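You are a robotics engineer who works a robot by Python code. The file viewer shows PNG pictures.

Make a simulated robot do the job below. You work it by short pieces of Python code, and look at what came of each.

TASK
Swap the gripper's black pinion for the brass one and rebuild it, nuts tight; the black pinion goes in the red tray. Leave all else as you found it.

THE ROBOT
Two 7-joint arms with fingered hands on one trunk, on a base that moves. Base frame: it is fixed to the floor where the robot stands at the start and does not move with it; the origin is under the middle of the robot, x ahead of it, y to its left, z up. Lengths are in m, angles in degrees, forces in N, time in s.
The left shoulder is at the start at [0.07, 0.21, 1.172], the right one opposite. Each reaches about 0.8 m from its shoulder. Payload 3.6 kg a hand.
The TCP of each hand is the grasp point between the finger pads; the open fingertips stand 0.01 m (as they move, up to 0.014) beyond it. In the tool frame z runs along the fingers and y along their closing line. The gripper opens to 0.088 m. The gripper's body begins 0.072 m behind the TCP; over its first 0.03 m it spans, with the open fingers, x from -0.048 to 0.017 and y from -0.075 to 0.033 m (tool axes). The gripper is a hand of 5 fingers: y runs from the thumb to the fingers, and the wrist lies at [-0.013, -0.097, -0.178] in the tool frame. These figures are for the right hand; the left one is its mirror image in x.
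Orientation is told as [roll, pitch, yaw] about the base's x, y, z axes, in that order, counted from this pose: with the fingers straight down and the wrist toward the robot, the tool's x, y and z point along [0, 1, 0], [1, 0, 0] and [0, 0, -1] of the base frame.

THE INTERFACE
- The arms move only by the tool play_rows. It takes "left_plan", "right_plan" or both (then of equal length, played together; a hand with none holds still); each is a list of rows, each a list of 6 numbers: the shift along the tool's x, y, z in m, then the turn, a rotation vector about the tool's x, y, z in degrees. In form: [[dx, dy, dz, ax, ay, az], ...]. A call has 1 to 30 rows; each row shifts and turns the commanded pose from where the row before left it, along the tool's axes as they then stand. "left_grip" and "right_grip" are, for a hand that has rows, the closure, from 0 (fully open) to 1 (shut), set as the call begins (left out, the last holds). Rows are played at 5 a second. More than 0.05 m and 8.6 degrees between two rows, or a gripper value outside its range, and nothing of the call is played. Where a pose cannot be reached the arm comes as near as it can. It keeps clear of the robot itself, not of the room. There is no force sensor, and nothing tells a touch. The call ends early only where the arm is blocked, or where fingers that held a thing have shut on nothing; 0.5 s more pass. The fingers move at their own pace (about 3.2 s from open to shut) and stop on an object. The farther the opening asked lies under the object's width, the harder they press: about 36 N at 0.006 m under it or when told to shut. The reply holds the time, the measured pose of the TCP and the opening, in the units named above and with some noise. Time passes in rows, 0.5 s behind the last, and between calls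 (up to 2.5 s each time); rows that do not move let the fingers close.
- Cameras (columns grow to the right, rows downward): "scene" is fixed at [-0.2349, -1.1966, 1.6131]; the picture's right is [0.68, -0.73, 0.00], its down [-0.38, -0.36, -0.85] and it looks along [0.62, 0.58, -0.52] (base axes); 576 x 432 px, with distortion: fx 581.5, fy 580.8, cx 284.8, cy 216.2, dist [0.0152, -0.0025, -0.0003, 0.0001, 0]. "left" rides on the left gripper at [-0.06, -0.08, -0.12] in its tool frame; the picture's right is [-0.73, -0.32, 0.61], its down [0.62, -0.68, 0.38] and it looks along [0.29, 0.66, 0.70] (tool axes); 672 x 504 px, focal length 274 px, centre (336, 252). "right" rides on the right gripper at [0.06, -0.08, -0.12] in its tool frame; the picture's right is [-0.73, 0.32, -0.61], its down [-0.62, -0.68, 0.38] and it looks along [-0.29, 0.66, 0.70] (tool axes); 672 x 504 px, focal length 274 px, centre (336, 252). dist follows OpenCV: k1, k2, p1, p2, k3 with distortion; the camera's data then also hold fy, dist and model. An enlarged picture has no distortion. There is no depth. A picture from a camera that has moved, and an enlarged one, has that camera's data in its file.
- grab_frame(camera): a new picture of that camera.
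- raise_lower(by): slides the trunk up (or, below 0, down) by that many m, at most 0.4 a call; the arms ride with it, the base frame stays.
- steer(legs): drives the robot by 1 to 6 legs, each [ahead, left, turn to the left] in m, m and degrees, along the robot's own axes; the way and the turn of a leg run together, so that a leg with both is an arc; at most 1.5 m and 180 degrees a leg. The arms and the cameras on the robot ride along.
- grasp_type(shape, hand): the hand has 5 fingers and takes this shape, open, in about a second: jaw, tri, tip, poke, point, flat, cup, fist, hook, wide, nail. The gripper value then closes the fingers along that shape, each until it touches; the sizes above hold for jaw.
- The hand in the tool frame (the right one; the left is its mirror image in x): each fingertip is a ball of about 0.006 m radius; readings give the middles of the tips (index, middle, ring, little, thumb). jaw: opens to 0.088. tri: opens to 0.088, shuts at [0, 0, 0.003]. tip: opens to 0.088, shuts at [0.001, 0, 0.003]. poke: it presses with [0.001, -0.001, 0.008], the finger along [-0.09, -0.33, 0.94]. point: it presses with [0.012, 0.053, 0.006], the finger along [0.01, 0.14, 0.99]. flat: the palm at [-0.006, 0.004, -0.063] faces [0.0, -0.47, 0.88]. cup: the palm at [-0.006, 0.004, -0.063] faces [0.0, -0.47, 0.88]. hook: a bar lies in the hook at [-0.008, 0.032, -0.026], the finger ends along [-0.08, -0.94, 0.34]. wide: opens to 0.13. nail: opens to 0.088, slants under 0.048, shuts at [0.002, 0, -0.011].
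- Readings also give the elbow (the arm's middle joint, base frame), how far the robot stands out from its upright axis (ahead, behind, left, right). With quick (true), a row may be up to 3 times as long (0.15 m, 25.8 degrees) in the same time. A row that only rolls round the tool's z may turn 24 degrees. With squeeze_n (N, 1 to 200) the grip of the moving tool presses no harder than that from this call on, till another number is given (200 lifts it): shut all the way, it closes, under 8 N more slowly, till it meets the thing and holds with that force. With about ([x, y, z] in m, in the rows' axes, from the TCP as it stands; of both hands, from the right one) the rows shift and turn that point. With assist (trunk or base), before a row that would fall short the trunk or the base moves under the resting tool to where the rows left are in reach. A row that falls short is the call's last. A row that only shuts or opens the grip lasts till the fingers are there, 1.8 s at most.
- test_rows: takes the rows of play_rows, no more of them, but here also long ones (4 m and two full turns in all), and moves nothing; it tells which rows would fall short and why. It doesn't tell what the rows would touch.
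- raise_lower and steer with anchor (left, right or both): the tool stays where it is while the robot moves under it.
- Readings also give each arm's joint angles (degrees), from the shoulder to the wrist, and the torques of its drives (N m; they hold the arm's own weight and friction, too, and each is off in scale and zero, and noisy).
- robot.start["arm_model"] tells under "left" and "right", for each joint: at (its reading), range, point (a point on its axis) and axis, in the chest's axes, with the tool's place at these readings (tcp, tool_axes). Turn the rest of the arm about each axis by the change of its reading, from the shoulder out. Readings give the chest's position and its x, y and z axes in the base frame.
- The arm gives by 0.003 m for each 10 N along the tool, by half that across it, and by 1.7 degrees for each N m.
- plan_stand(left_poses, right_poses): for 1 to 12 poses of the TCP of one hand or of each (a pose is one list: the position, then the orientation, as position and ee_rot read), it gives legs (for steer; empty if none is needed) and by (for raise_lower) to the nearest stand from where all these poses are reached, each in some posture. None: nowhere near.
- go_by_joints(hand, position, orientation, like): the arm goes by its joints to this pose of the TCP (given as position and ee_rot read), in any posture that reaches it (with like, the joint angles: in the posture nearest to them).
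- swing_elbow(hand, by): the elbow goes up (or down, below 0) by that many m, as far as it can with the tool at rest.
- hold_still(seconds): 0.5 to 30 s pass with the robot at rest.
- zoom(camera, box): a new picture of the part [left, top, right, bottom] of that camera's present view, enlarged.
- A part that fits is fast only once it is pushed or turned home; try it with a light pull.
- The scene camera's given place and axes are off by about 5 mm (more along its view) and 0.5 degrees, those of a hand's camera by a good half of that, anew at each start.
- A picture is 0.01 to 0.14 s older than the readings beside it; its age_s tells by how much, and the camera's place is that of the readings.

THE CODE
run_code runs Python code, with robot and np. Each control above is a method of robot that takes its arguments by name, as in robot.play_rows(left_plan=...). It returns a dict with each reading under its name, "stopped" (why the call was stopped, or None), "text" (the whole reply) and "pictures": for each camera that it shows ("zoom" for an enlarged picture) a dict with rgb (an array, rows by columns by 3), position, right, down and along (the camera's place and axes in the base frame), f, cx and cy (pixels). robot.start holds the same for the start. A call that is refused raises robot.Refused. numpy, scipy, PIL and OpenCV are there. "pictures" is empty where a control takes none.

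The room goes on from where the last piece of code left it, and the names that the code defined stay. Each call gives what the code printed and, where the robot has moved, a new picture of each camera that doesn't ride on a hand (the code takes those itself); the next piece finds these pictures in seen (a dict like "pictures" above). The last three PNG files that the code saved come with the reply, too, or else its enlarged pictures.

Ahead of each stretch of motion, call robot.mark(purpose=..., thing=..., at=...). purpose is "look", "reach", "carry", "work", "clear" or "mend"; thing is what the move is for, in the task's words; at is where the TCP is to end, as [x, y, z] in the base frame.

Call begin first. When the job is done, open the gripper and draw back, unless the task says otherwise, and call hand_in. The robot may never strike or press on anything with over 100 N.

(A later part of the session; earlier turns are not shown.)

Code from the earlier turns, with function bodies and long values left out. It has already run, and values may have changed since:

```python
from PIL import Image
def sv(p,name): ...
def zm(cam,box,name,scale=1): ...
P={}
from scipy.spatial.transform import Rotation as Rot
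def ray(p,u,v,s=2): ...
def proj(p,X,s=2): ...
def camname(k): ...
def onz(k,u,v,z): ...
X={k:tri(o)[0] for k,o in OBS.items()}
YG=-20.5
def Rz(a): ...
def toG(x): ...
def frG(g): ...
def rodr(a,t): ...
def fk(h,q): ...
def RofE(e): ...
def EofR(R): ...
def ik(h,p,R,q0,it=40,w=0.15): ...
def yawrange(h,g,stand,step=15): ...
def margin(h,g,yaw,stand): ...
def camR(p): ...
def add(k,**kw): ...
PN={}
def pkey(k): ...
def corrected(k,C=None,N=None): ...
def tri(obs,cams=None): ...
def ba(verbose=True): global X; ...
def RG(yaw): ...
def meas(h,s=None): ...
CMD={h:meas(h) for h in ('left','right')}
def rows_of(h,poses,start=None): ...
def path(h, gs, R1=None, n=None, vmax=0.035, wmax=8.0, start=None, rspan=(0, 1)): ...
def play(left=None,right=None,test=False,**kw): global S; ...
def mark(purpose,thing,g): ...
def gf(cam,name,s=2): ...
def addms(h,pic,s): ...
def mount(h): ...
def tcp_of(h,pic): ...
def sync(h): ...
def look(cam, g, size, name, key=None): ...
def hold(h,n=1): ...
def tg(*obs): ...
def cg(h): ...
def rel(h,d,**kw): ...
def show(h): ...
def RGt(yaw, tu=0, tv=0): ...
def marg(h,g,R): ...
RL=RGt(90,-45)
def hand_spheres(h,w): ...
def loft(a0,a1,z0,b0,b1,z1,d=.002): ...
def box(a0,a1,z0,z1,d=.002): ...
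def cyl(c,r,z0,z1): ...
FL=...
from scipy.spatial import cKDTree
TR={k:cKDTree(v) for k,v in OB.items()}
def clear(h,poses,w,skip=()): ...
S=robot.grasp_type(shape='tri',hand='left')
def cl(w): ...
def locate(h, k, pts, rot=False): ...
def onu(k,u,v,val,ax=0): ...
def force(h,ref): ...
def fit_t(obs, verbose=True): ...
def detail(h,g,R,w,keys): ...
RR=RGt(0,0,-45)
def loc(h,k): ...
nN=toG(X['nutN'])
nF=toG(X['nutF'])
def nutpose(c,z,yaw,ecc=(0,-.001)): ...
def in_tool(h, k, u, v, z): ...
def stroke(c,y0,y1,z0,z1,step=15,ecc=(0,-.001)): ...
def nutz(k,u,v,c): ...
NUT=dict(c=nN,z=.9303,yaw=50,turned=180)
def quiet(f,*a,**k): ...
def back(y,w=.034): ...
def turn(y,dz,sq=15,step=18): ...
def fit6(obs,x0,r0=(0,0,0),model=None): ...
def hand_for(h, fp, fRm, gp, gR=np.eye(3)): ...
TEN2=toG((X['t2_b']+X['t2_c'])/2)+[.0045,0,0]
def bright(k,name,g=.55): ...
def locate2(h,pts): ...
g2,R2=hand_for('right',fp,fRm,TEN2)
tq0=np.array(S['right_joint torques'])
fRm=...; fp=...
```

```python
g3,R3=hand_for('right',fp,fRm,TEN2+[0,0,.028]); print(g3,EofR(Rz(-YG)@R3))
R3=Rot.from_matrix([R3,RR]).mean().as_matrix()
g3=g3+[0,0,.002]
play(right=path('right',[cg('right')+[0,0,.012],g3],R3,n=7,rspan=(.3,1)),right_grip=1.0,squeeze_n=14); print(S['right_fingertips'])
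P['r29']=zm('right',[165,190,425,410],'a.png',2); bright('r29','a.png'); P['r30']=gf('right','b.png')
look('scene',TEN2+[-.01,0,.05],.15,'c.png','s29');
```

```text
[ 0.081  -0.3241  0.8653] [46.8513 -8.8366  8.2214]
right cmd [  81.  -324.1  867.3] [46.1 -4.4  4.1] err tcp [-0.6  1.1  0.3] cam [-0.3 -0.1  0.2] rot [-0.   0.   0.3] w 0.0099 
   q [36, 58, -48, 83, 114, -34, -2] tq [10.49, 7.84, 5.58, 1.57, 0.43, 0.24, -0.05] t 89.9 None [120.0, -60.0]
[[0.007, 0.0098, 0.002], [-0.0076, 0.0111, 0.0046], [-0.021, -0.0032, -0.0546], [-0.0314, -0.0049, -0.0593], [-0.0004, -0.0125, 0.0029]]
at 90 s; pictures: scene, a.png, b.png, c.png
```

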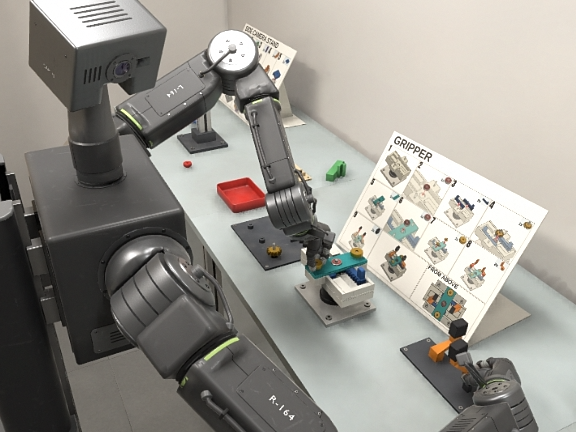

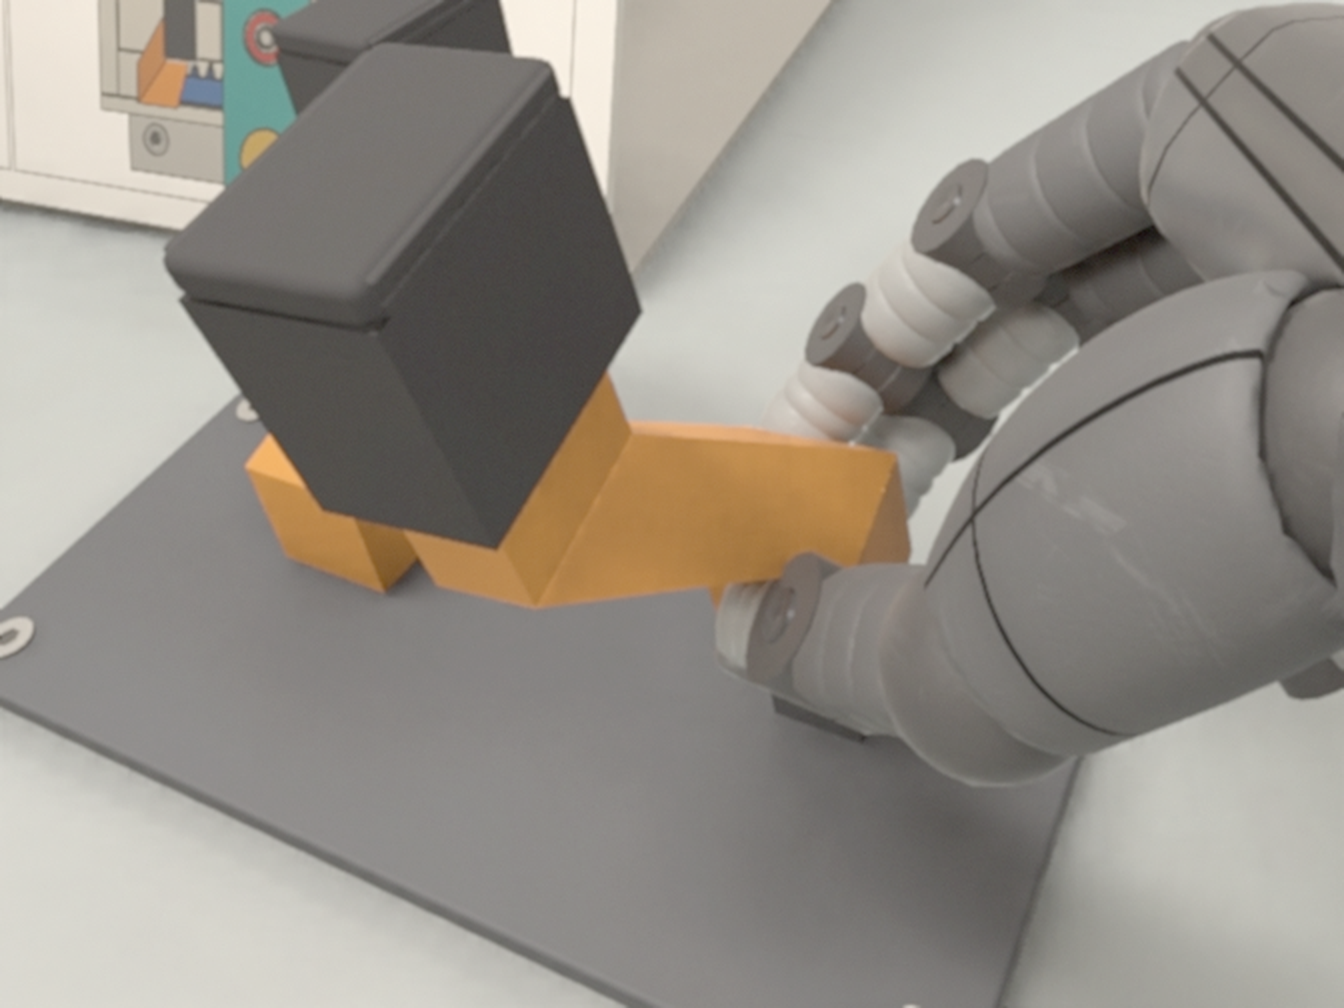

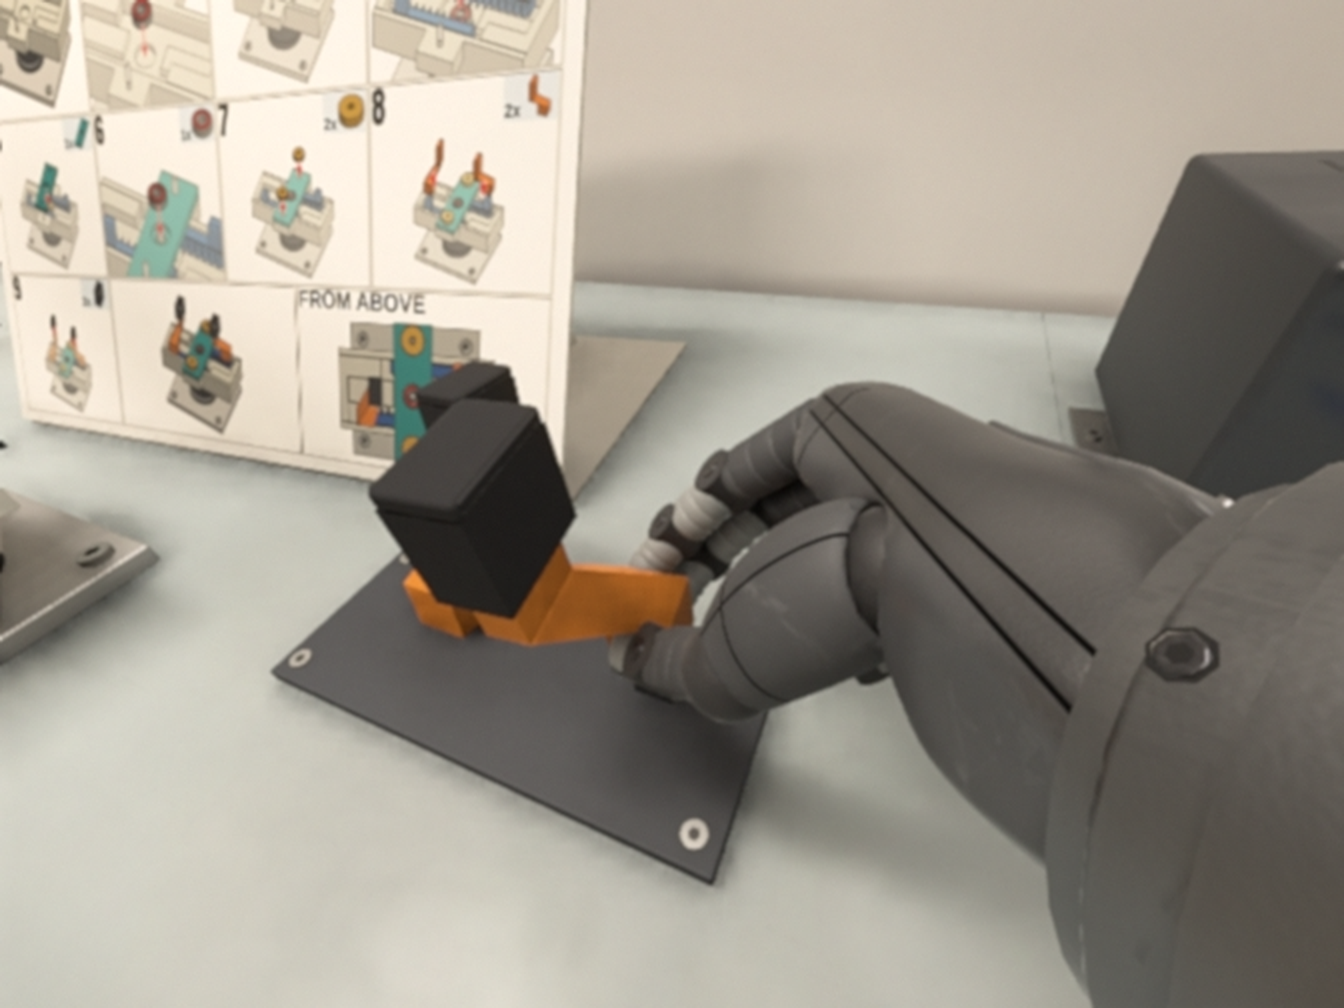

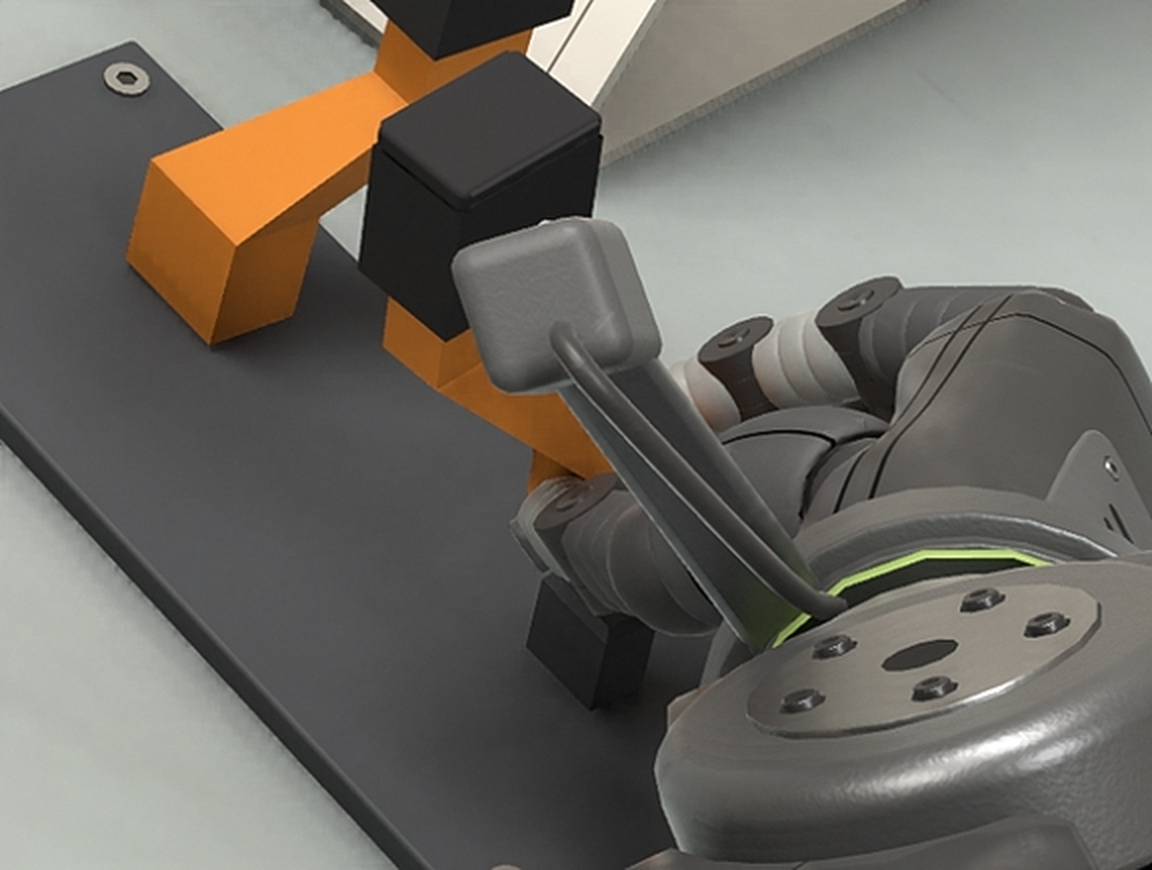

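```python
locate2('right',[('r30',X['fp_nl'],300.5,657.5),('r30',X['fp_nr'],694,833.5),('r29',X['t2_b'],774,709),('r29',X['t2_c'],863,740)])
ob=[('r29','f+-1',896,454),('r29','f+-0',911,553),('r29','n+-',633,434),('r29','n--',535,608),('r29','n-+',436,587),('r29','p+-0',641,310),('r29','p--0',496,550),('r29','p-+0',323,510),('r29','p+-1',569,98),('r29','p-+1',179,301)]
fp,fRm=fit6(ob+[('s29','p--0',446,343),('s29','p-+0',359,264),('s29','n-+',383,346),('s29','n--',437,391)],TEN2+[0,0,.026])
g2,R2=hand_for('right',fp,fRm,TEN2); print(g2,EofR(Rz(-YG)@R2))
play(right=path('right',[g2+[0,0,.020]],R2,n=4)); print(S['right_fingertips'])
P['r31']=zm('right',[165,190,425,410],'a.png',2); bright('r31','a.png'); P['r32']=gf('right','b.png')
look('scene',TEN2+[-.01,0,.05],.15,'c.png','s31');
```

```text
seen err [-0.6 -1.  -0.4] res [0.1  0.18 0.11 0.1 ]
pos [  79.9 -322.   852.6] rot [-0.2 -4.4  5.4] res [0.2 0.1 0.1 0.1 0.3 0.6 0.3 0.4 0.5 0.4 0.1 0.9 0.3 0.3]
[ 0.0822 -0.3233  0.8407] [46.4254  0.0105 -1.2823]
right cmd [  82.2 -323.3  860.7] [46.4  0.  -1.3] err tcp [-1.1 -0.3  0.3] cam [-0.2 -0.8 -1.6] rot [0.1 0.1 0.1] w 0.0097 
   q [39, 60, -53, 85, 107, -30, 11] tq [11.01, 6.8, 5.45, 1.46, 0.25, 0.41, 0.0] t 91.2 None [120.0, -60.0]
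[[0.007, 0.0098, 0.0034], [-0.0076, 0.0111, 0.0046], [-0.021, -0.0032, -0.0546], [-0.0314, -0.0049, -0.0593], [-0.0004, -0.0125, 0.0029]]
at 91 s; pictures: scene, a.png, b.png, c.png
```

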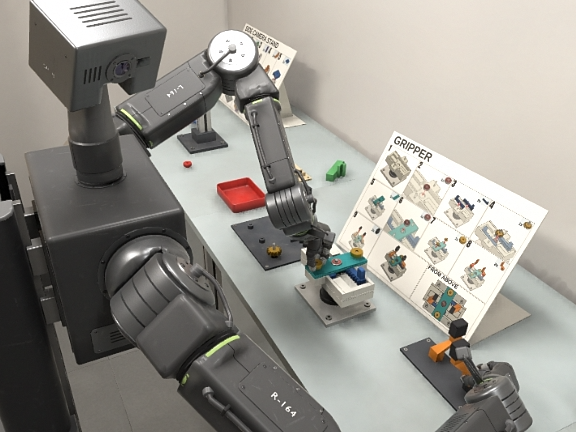

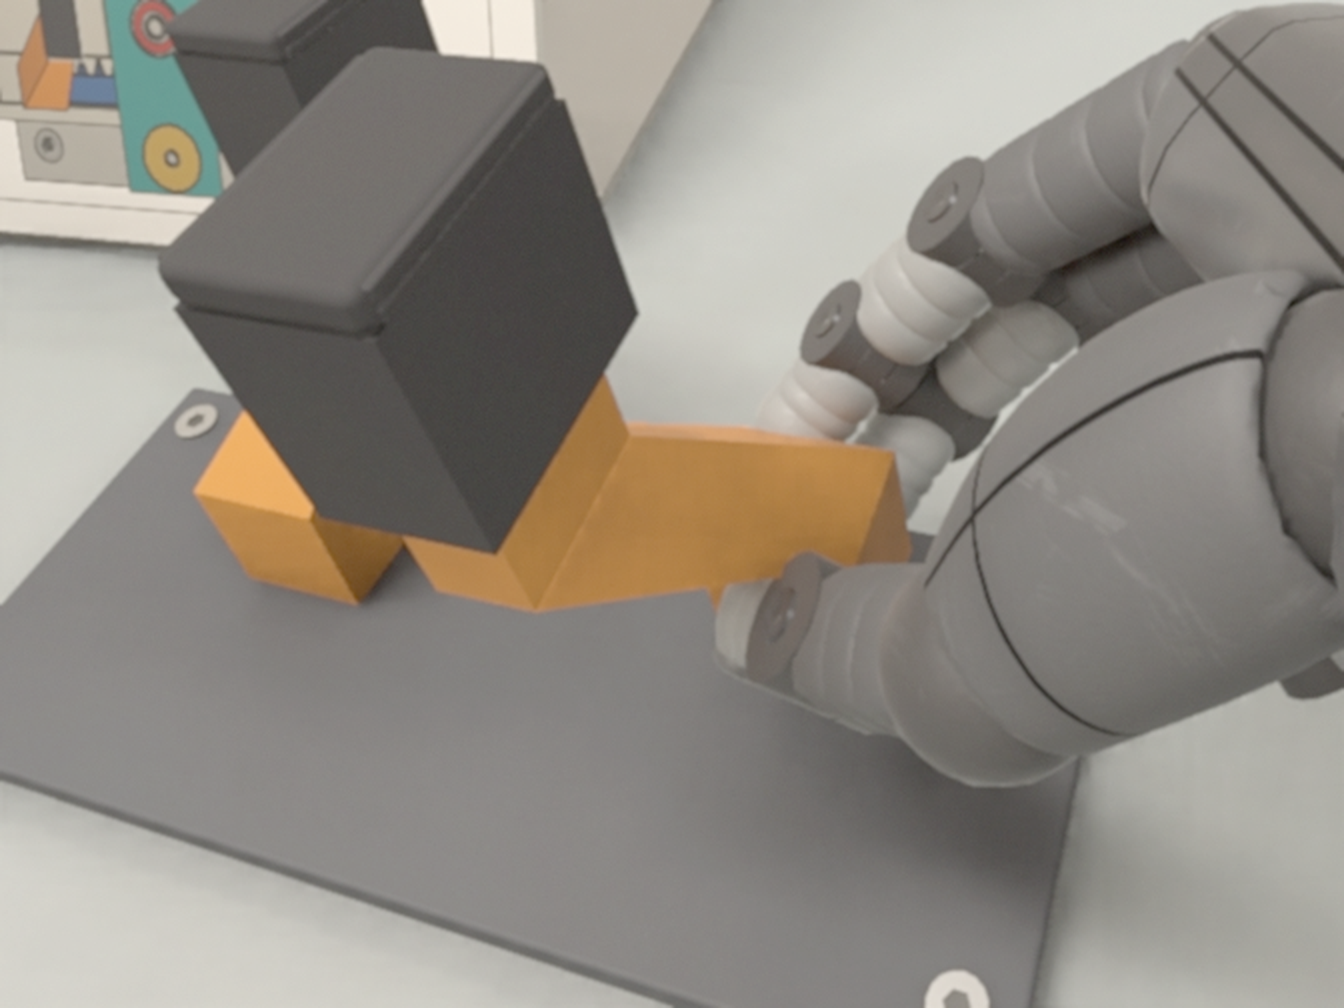

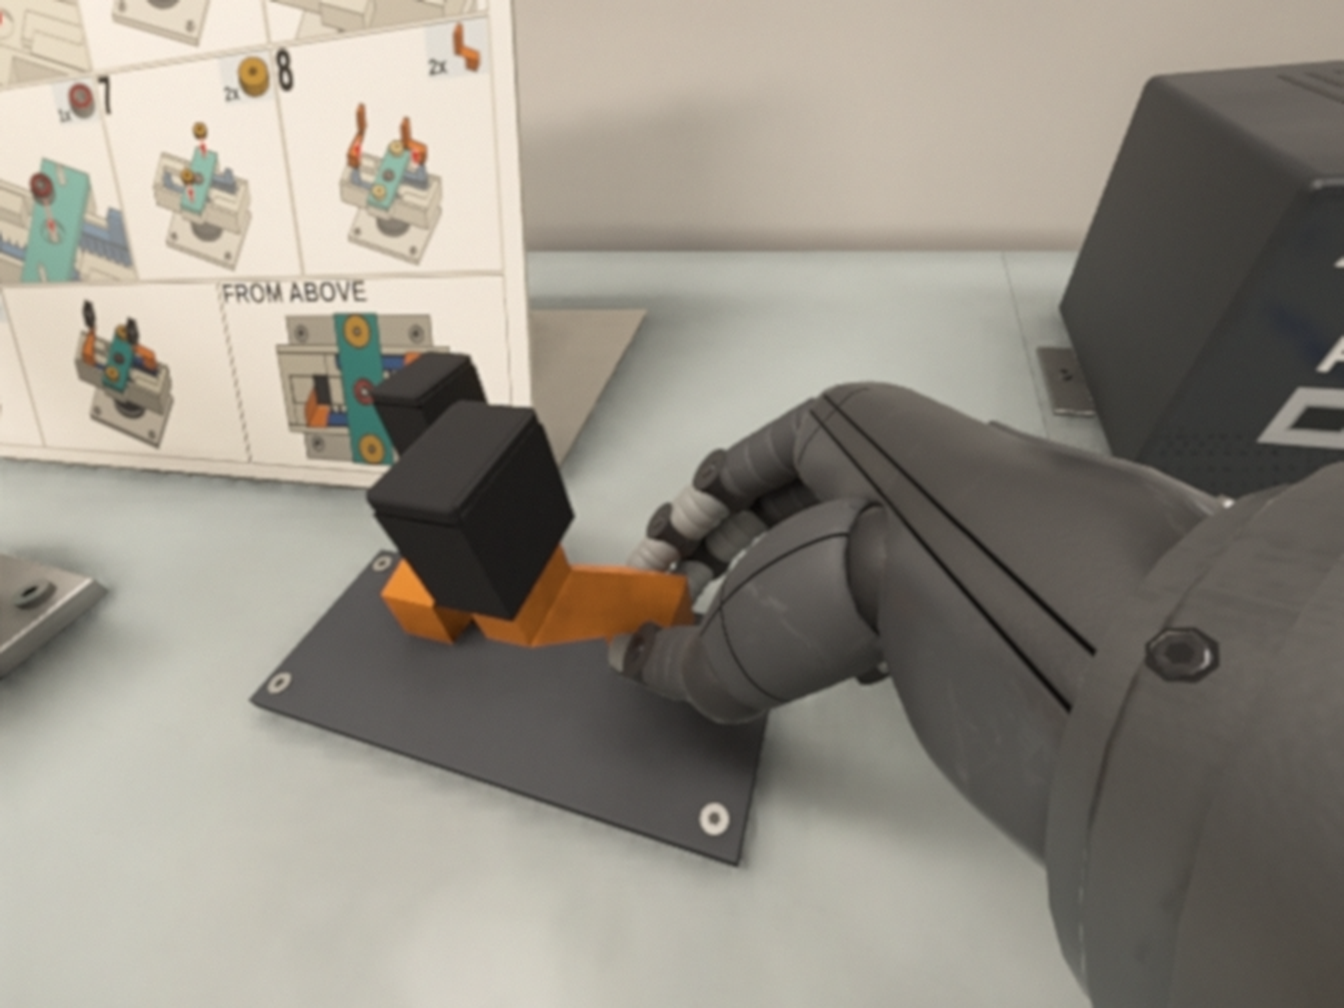

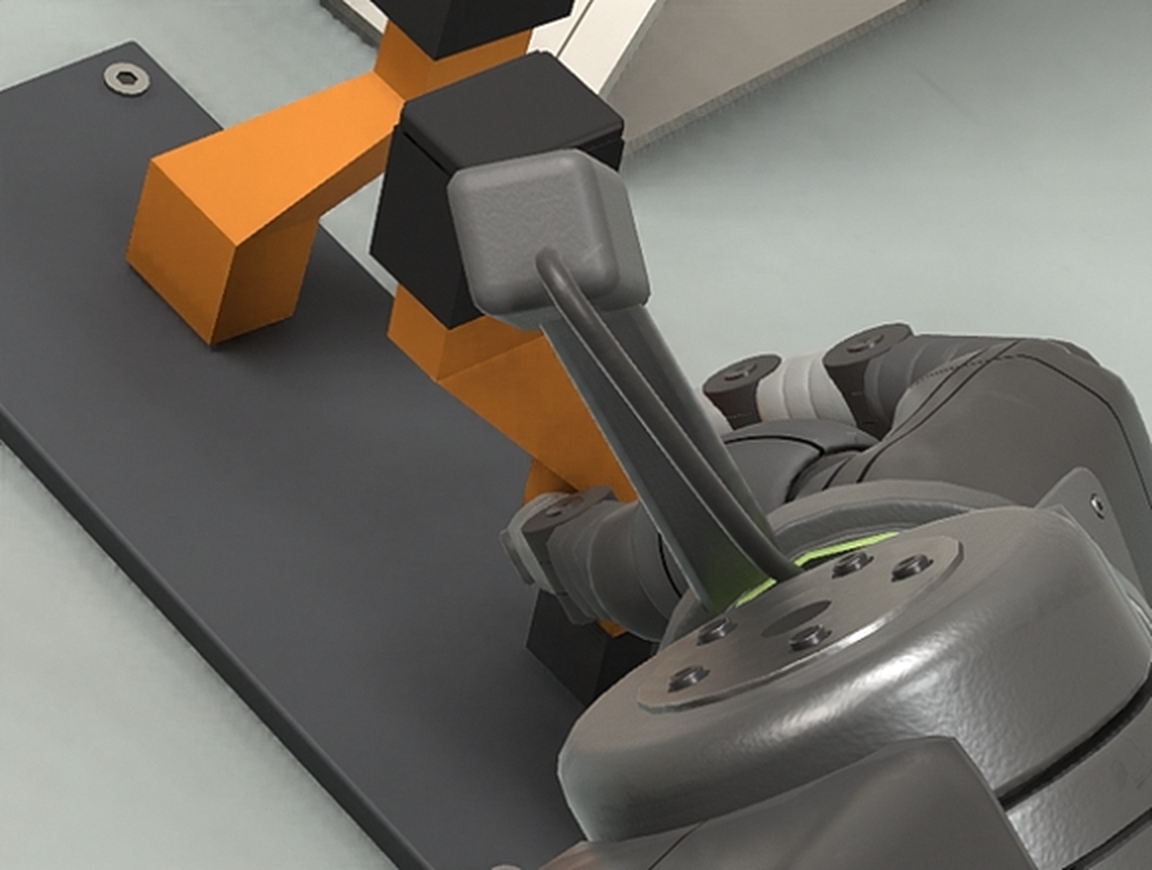

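```python
locate2('right',[('r32',X['fp_nl'],279.5,682.5),('r32',X['fp_nr'],714,818.5),('r31',X['fp_fl'],196,420.5)])
ob=[('r31','f+-1',893,453),('r31','f+-0',911,552),('r31','n+-',630,436),('r31','n--',536,612),('r31','n-+',436,591),('r31','p+-0',638,313),('r31','p--0',496,554),('r31','p+-1',563,102),('r31','p-+1',174,309)]
fp,fRm=fit6(ob+[('s31','p--0',450,330),('s31','p-+0',369,252),('s31','n-+',386,335),('s31','n--',437,380),('s31','f--0',613,637)],TEN2+[0,0,.02])
print(toG(onz('s29',526,648,.826))*1000,toG(onz('s29',592,711,.826))*1000,toG(onz('s31',613,637,fp[2]))*1000)
d=TEN2-fp; print(d)
if np.abs(d[:2]).max()<.001:
    tq0=np.array(S['right_joint torques']); c=cg('right')
    play(right=path('right',[c+[d[0],d[1],-.002],c+[d[0],d[1],-.009]],n=5)); force('right',tq0); print(S['right_fingertips'])
    look('scene',TEN2+[-.01,0,.05],.15,'c.png','s33');
```

```text
seen err [-0.6 -1.1 -0.4] res [0.2  0.23 0.12]
pos [  80.5 -321.   845.6] rot [-0.3 -0.   0.5] res [0.2 0.3 0.  0.  0.2 0.6 0.3 0.5 0.2 0.1 0.4 0.3 0.2 0.1]
[  75.1349 -314.6232  826.    ] [  75.7173 -328.0799  826.    ] [  72.7464 -330.9772  845.5838]
[-0.0003 -0.     -0.0196]
right cmd [  81.9 -323.3  851.7] [46.4  0.  -1.3] err tcp [-1.   0.9  1.5] cam [-0.5  0.7  2. ] rot [0.1 0.1 0.2] w 0.0097 
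   q [38, 59, -53, 84, 108, -30, 10] tq [9.77, 6.79, 5.35, 1.44, 0.38, 0.35, -0.06] t 92.3 None [0.0, -60.0]
hand pushes with [-0.4  0.2 -0.2] N
[[0.007, 0.0098, 0.0034], [-0.0076, 0.0111, 0.0046], [-0.021, -0.0032, -0.0546], [-0.0314, -0.0049, -0.0593], [-0.0004, -0.0125, 0.0029]]
at 92 s; pictures: scene, c.png
```

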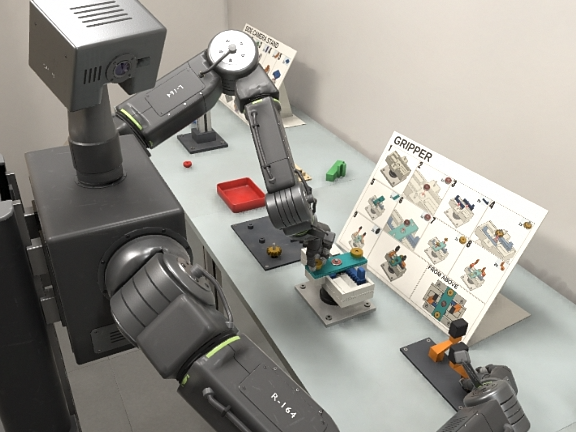

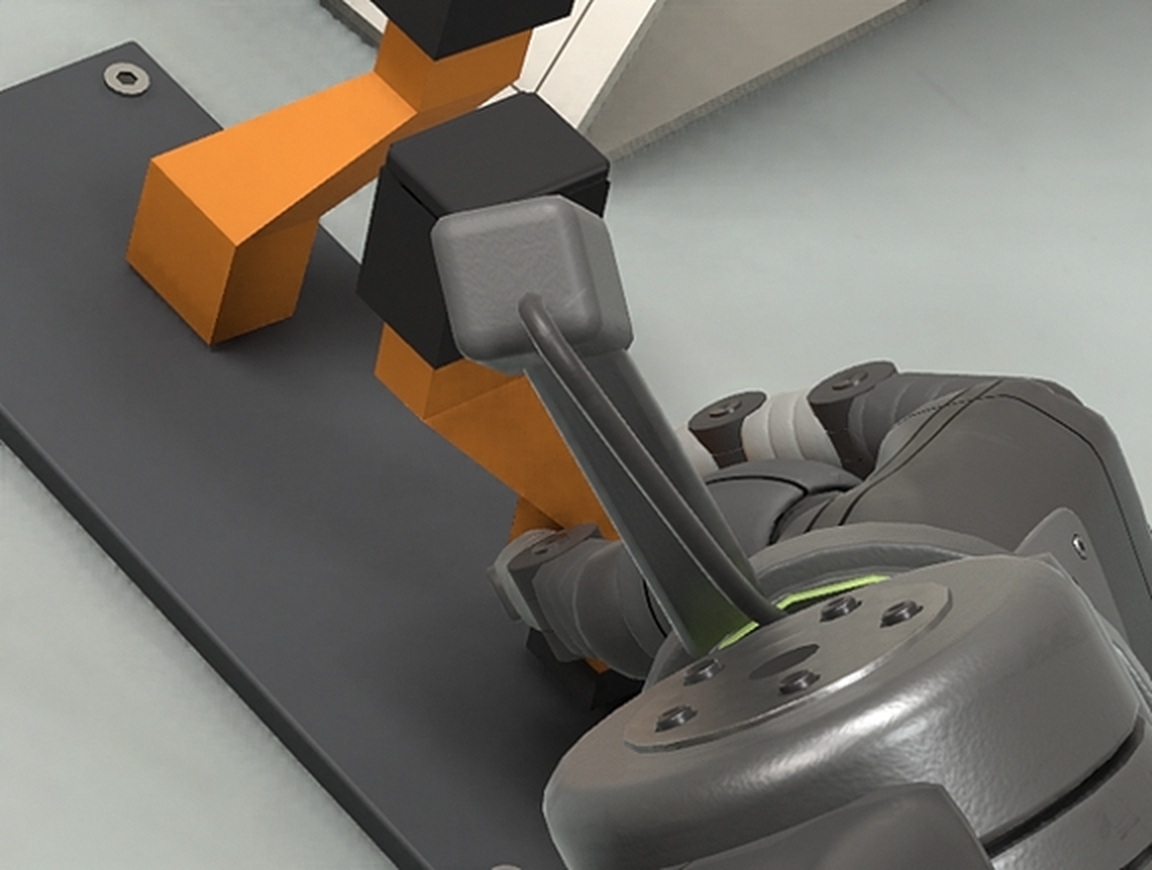

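```python
play(right=rel('right',[0,0,-.009],n=4)); force('right',tq0); print(S['right_fingertips'])
look('scene',TEN2+[-.01,0,.05],.15,'c.png','s33');
```

```text
right cmd [  81.9 -323.3  842.7] [46.4  0.  -1.3] err tcp [-0.6  0.1 -0.1] cam [-0.7  0.7 -0.6] rot [0.1 0.1 0.2] w 0.0094 
   q [37, 58, -52, 83, 108, -30, 8] tq [9.75, 6.88, 5.18, 1.42, 0.32, 0.24, -0.09] t 93.4 None [0.0, -60.0]
hand pushes with [-1.  -0.  -0.3] N
[[0.0075, 0.0109, 0.003], [-0.0076, 0.0111, 0.0046], [-0.021, -0.0032, -0.0546], [-0.0314, -0.0049, -0.0593], [-0.0004, -0.0125, 0.0029]]
at 93 s; pictures: scene, c.png
```

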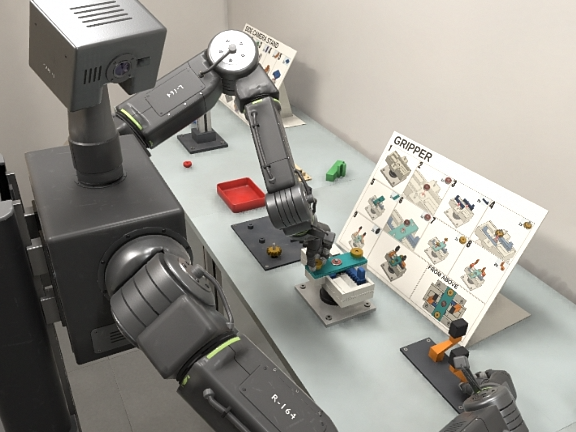

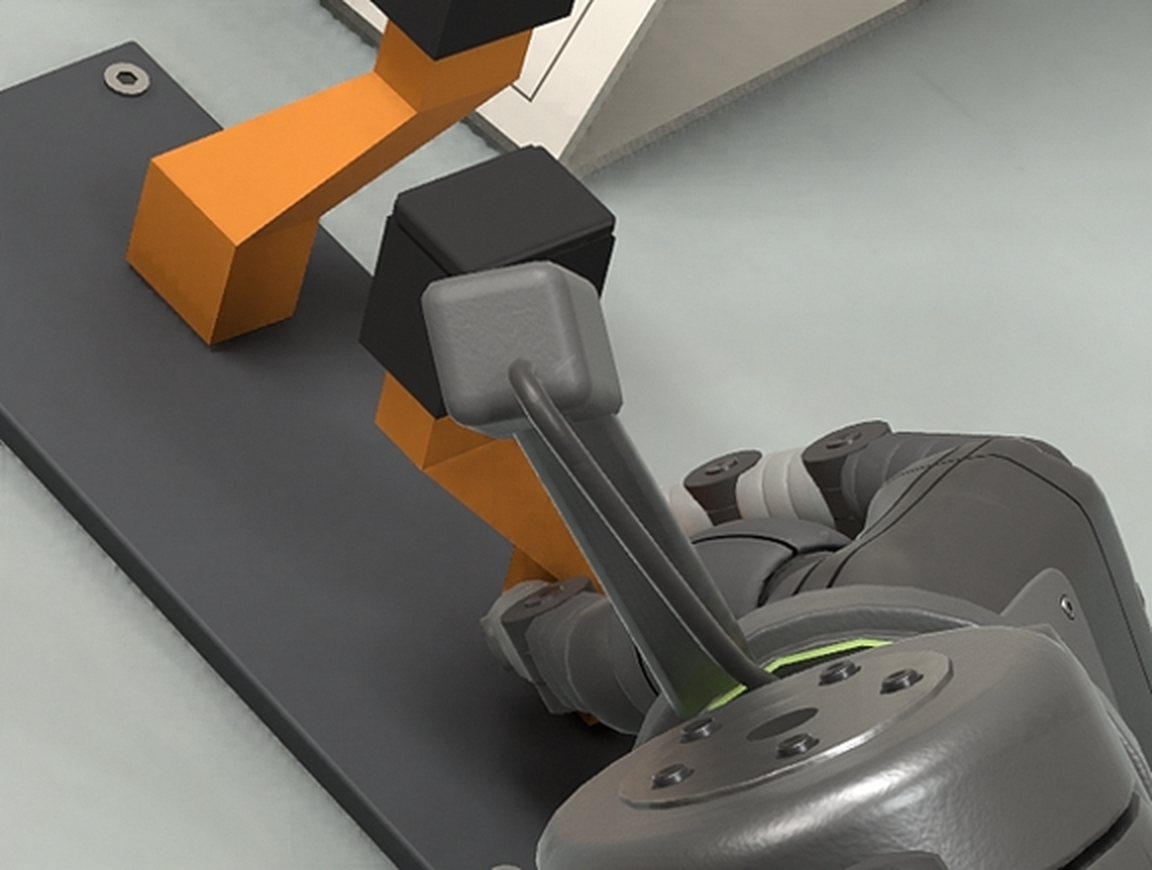

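```python
TR['fR']=cKDTree((FL-[-.0238,.0537,.9095])*[-1,-1,1]+TEN2)
REST2_CMD=cg('right')+[0,0,-.0015]; REST2_R=CMD['right'][1]
c=cg('right'); WAIT=np.array([.055,-.21,.962])
p0=hold('right',1)
p1=path('right',[c+[0,-.045,.022],c+[-.03,-.05,.12],[.03,-.3,.975],WAIT],RL,vmax=.025,rspan=(.25,1))
clear('right',p1,.031); r=play(right=p0+p1,test=True)
if 'every row' in r['text']:
    mark('clear',"gripper's right finger",WAIT)
    play(right=p0+p1,right_grip=cl(.032)); print(S['right_elbow'])
    look('right',[0,0,.925],.17,'a.png','r34'); look('scene',TEN2+[-.01,0.03,.04],.15,'c.png','s34')
    P['l_b']=zm('left',[300,10,412,94],'b.png',2)
```

```text
2:fR/thumb0 4:fR/thumb0 15:fR/thumb0 28:fR/thumb0 39:fR/thumb0 43:fR/thumb0 42:fR/index0 41:fR/index0 43:fR/index0 47:fR/index0 50:fR/index0 51:fR/thumb0 47:fR/thumb0 43:fR/thumb0 41:fR/thumb0 40:fR/thumb0 40:fR/thumb0 45:fR/thumb0 52:fR/thumb0 53:fL/thumb0 50:fL/thumb0 49:fL/thumb0
23 every row is in reach
right fingertips at the last pose, as now bent (base frame): [[0.524, -0.82, 0.954], [0.534, -0.823, 0.964], [0.499, -0.826, 1.015], [0.502, -0.829, 1.025], [0.52, -0.844, 0.959]]
right cmd [  55. -210.  962.] [-45.  -0.  90.] err tcp [-0.9  0.9 -0.8] cam [-0.2  1.3 -3. ] rot [-0.2  0.   0.2] w 0.0304 
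   q [51, 56, -57, 117, 64, -43, -51] tq [11.06, 3.61, 5.21, 1.19, -0.01, 0.55, -0.03] t 99.6 None [110.0, -150.0]
[0.1169, -1.0081, 1.0638]
at 100 s; pictures: scene, a.png, c.png, b.png
```

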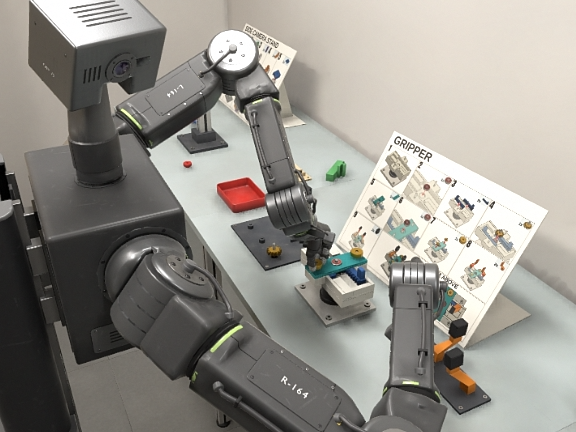

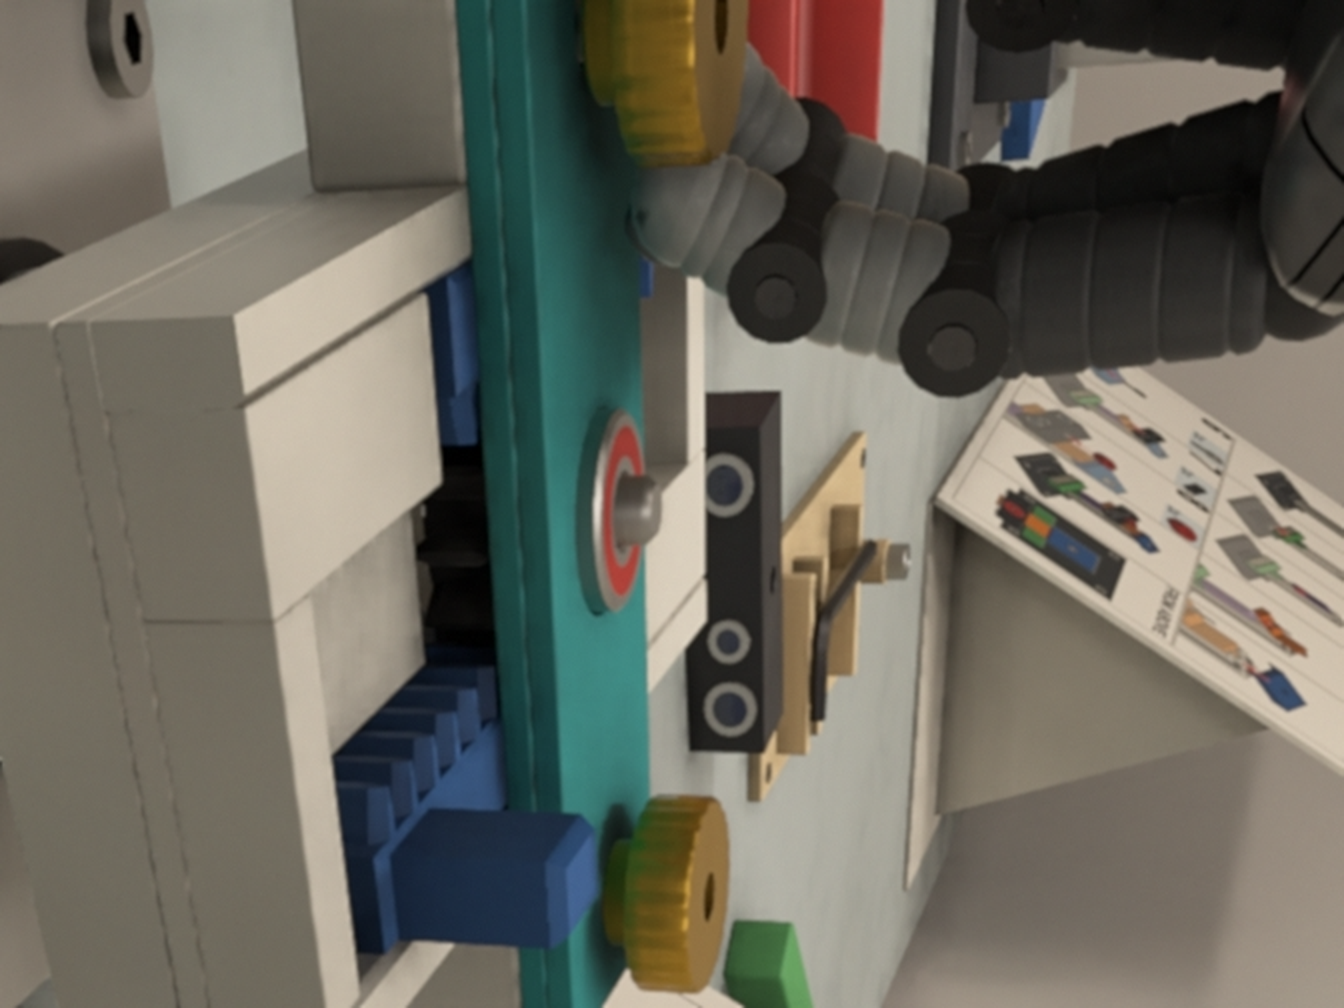

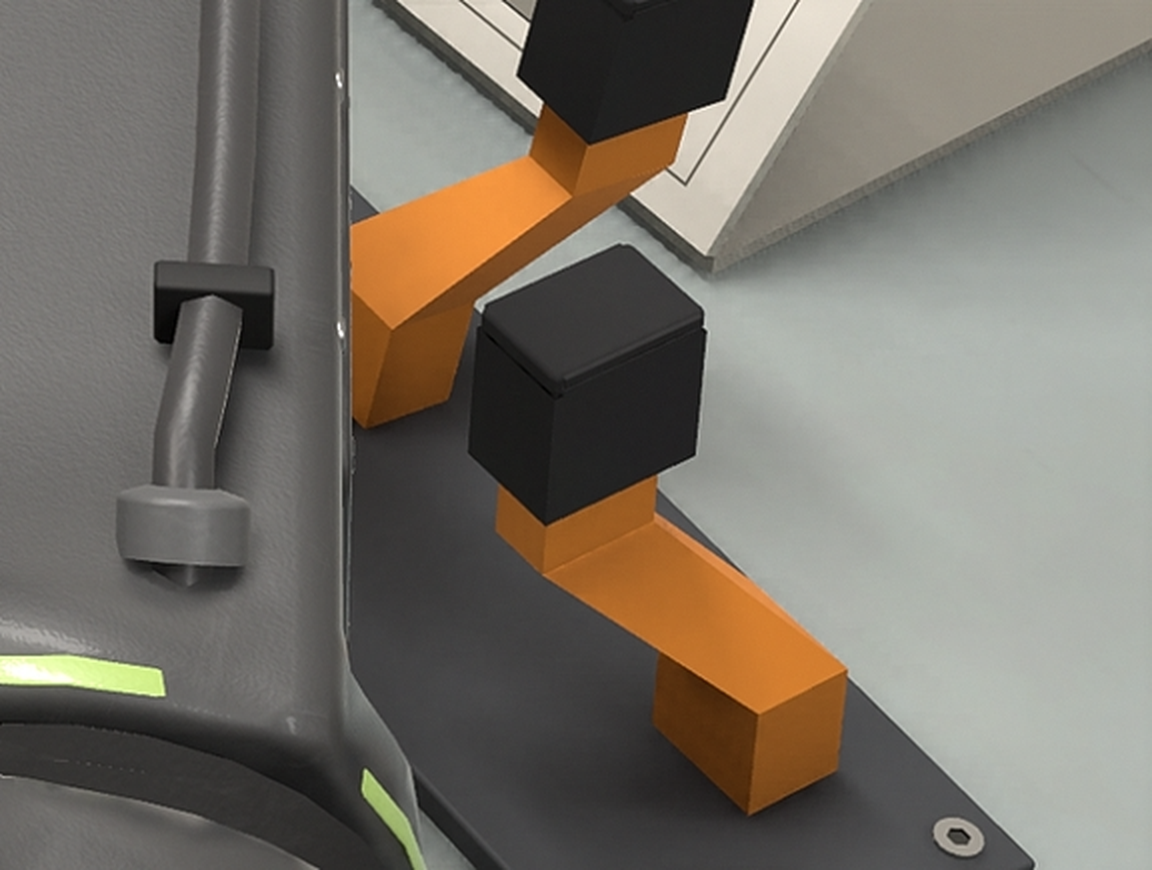

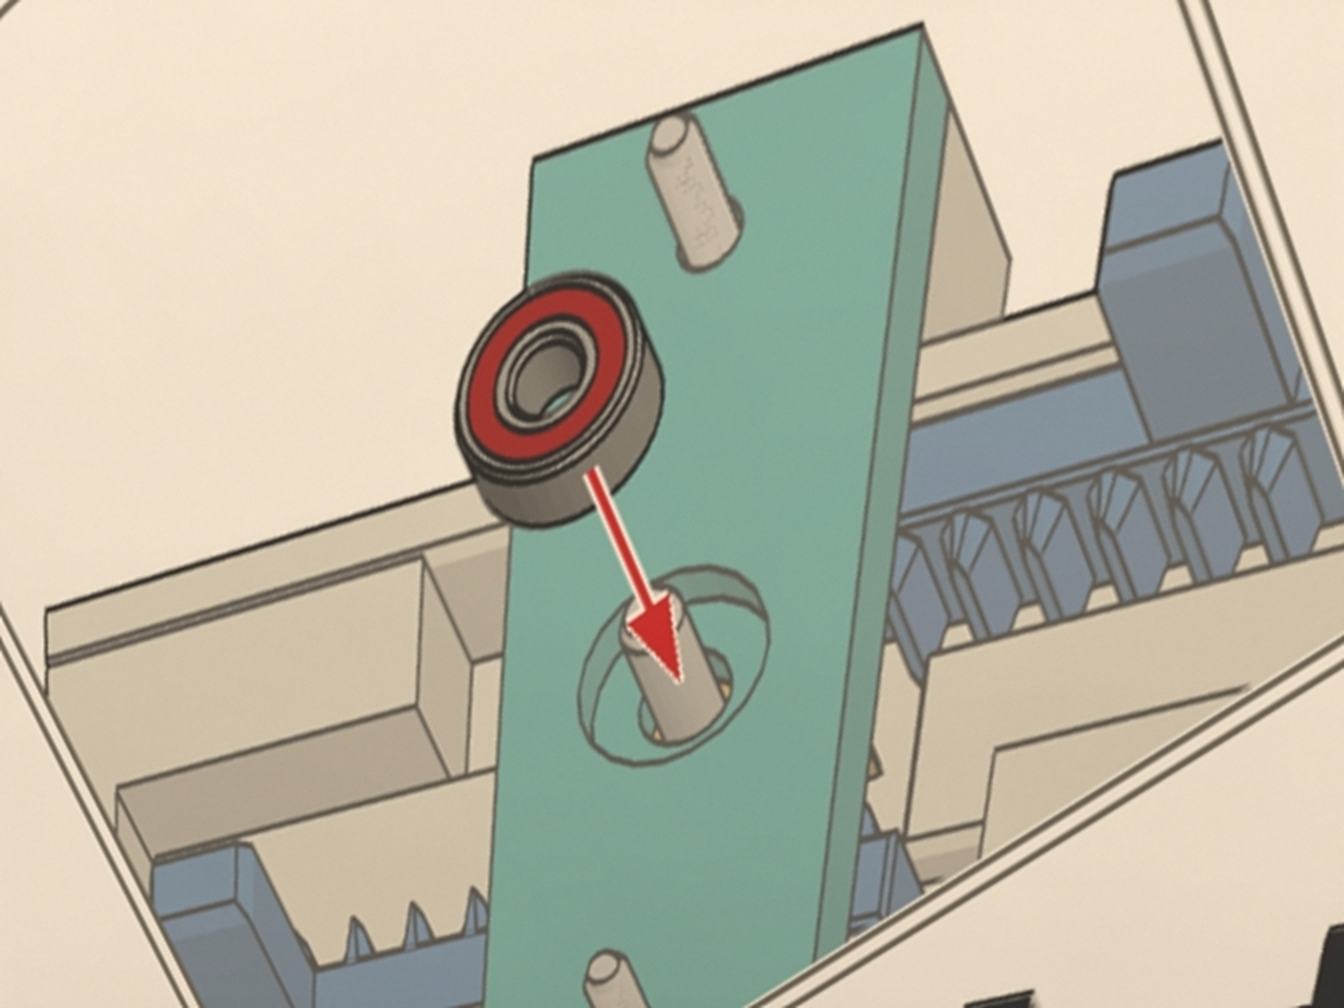

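```python
import cv2
from scipy.ndimage import map_coordinates
add('r34',nutF=(709,897),h_nr=(237,317),b_nl=(133,37))
loc('right','r34'); RW=PN[pkey('r34')].copy(); RWPOSE={k:P['r34'][k] for k in ('position','right','down','along')}
def rlook(g,size,name,key='r_z'):
    look('right',g,size,name,key); P[key].update(RWPOSE); return key
def nut_height(c):
    k=rlook([c[0],c[1],.93],.05,'/tmp/x.png'); cam=corrected(k); d=np.array(c[:2])-toG(cam['position'])[:2]; d/=np.linalg.norm(d); n=np.array([d[1],-d[0]])
    im=P[k]['rgb'].astype(float); yel=(im[...,0]-im[...,2])/(im.sum(-1)+20)-np.maximum(0,(im[...,0]-1.7*im[...,1]))/(im.sum(-1)+20)*2
    zs=np.arange(.925,.95,.00005); out=[]
    for s in (0,.002,.004,.006):
        q=np.array(c[:2])+d*np.sqrt(.0124**2-s*s)+n*s; uv=proj(cam,frG(np.c_[np.tile(q,(len(zs),1)),zs]),1)
        y=map_coordinates(yel,[uv[:,1]-.5,uv[:,0]-.5],order=1); i=np.where(y>.2)[0]
        if len(i): out.append(zs[i.max()])
    return np.median(out)
print(nut_height(nN),nut_height(nF))
mark('work','near nut',nN+[0,0,.002])
h0=nut_height(nN); ZB=.9308-nut_height(nF)
for i in range(2):
    NUT['z']=h0+ZB-.0015
    back(-148); turn(35,.0022); h1=nut_height(nN); print(NUT['turned'],round((h1+ZB)*1000,2),round((h1-h0)*1000,2),S['left_width'],S['left_joint torques'])
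    if h1-h0>.0013: break
    h0=h1
look('left',nN,.1,'a.png'); rlook(nN,.1,'b.png'); look('scene',[-.02,0,.925],.1,'c.png');
```

```text
seen err [-0.3  0.9 -1.9] res [0.18 0.25 0.12]
0.9319999999999993 0.9303499999999995
733 932.55 0.08 0.0152 [17.51, 0.95, 6.56, -2.64, -0.3, -0.88, 0.29]
Traceback (most recent call last):
  File "code65", line 22, in <module>
    back(-148); turn(35,.0022); h1=nut_height(nN); print(NUT['turned'],round((h1+ZB)*1000,2),round((h1-h0)*1000,2),S['left_width'],S['left_joint torques'])
    ~~~~^^^^^^
  File "code52", line 16, in back
    quiet(play,left=hold('left')+stroke(NUT['c'],NUT['yaw'],y,NUT['z'],NUT['z'],22,ECC),left_grip=cl(w)); NUT['yaw']=y
    ~~~~~^^^^^^^^^^^^^^^^^^^^^^^^^^^^^^^^^^^^^^^^^^^^^^^^^^^^^^^^^^^^^^^^^^^^^^^^^^^^^^^^^^^^^^^^^^^^^^^
  File "code52", line 12, in quiet
    with contextlib.redirect_stdout(b): r=f(*a,**k)
                                          ~^^^^^^^^
  File "code16", line 82, in play
    S=robot.play_rows(**a,**kw)
Refused: row 2 steps farther than a row can; nothing moved
at 107 s; pictures: scene, x.png
```

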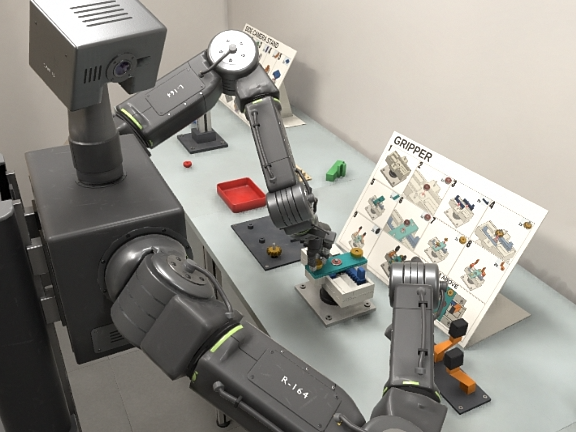

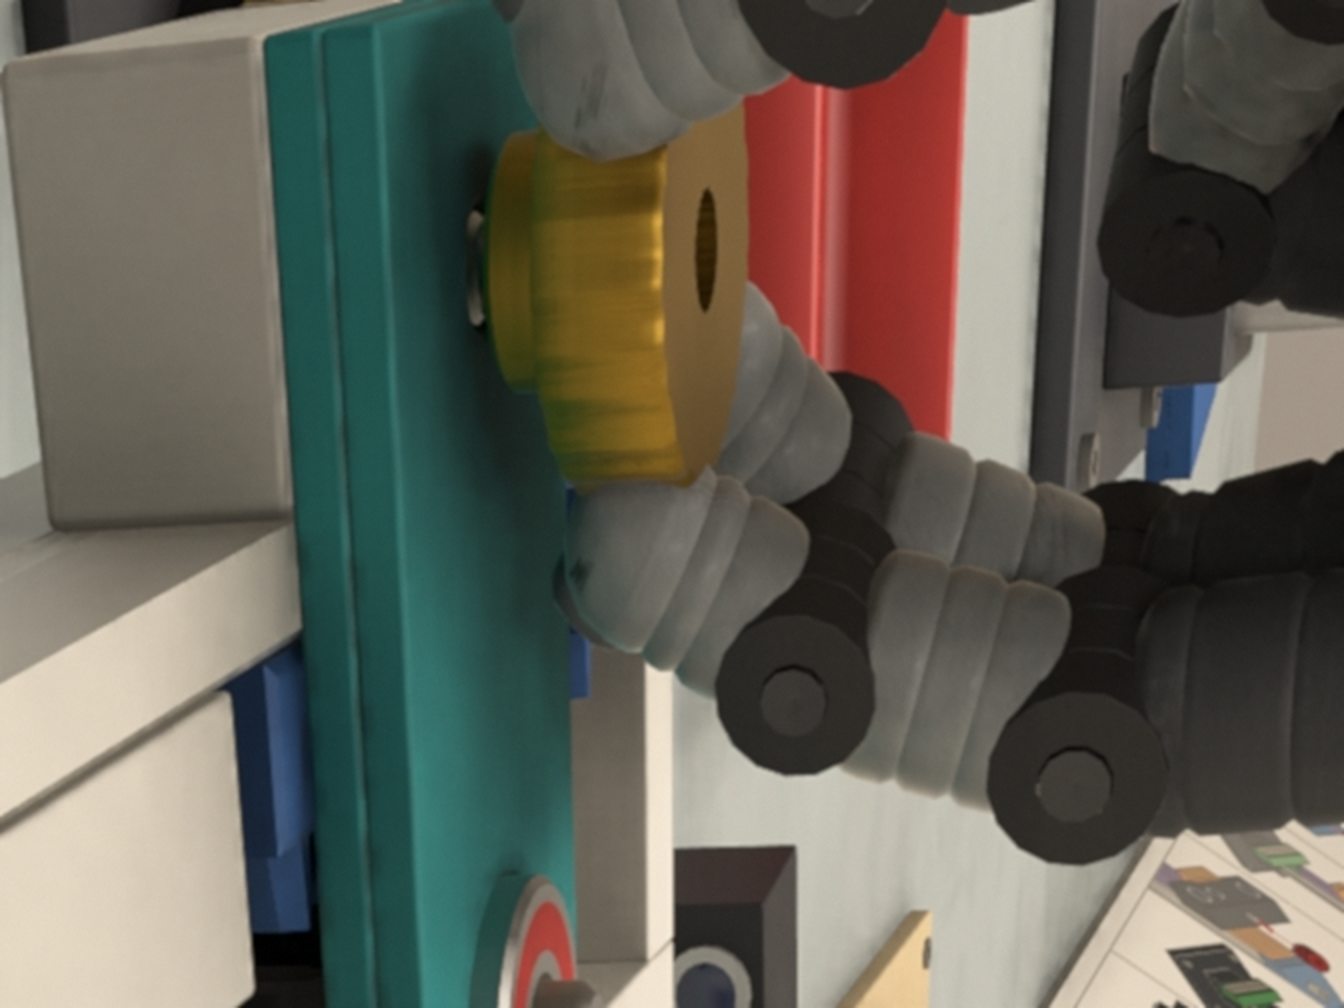

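```python
def rectify(k,c,ax,size=.06,px=900,zc=None):
    # picture resampled onto the upright plane through c facing the camera
    cam=corrected(k); d=np.array(c[:2])-toG(cam['position'])[:2]; d/=np.linalg.norm(d); n=np.array([d[1],-d[0],0])
    a,b=np.meshgrid(np.linspace(-size/2,size/2,px),np.linspace(size/3,-size/3,px*2//3))
    uv=proj(cam,frG(np.array(c)+a[...,None]*n+b[...,None]*[0,0,1]),1).astype('float32')-.5
    return cv2.remap(P[k]['rgb'],uv[...,0],uv[...,1],cv2.INTER_CUBIC)
rlook([0,0,.925],.17,'/tmp/x.png','r35')
cc=[nN[0]+.015,nN[1],.925]
Image.fromarray(np.vstack([rectify('r34',cc,0),rectify('r35',cc,0)])).save('b.png')
look('left',nN,.1,'a.png');  look('scene',[-.02,0,.925],.1,'c.png'); show('left'); print(NUT,S['left_fingertips'])
```

```text
left cmd [-45.2  -1.8 932.4] [ 0.  0. 35.] err tcp [-1.7 -0.4  0.3] cam [0.1 0.2 1.3] rot [-0.1  0.3 -0. ] w 0.0152 
   q [118, 11, -129, 121, 73, -77, 144] tq [17.51, 0.95, 6.56, -2.64, -0.3, -0.88, 0.29] t 107.5 None [90.0, -80.0]
{'c': array([-0.0477, -0.0016,  0.931 ]), 'z': np.float64(0.9310499999999998), 'yaw': 35, 'turned': 733} [[-0.0082, 0.0123, 0.0037], [0.0089, 0.0148, 0.0029], [0.0209, -0.0041, -0.0556], [0.0311, -0.005, -0.059], [0.0, -0.0169, 0.003]]
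at 107 s; pictures: b.png, a.png, c.png
```

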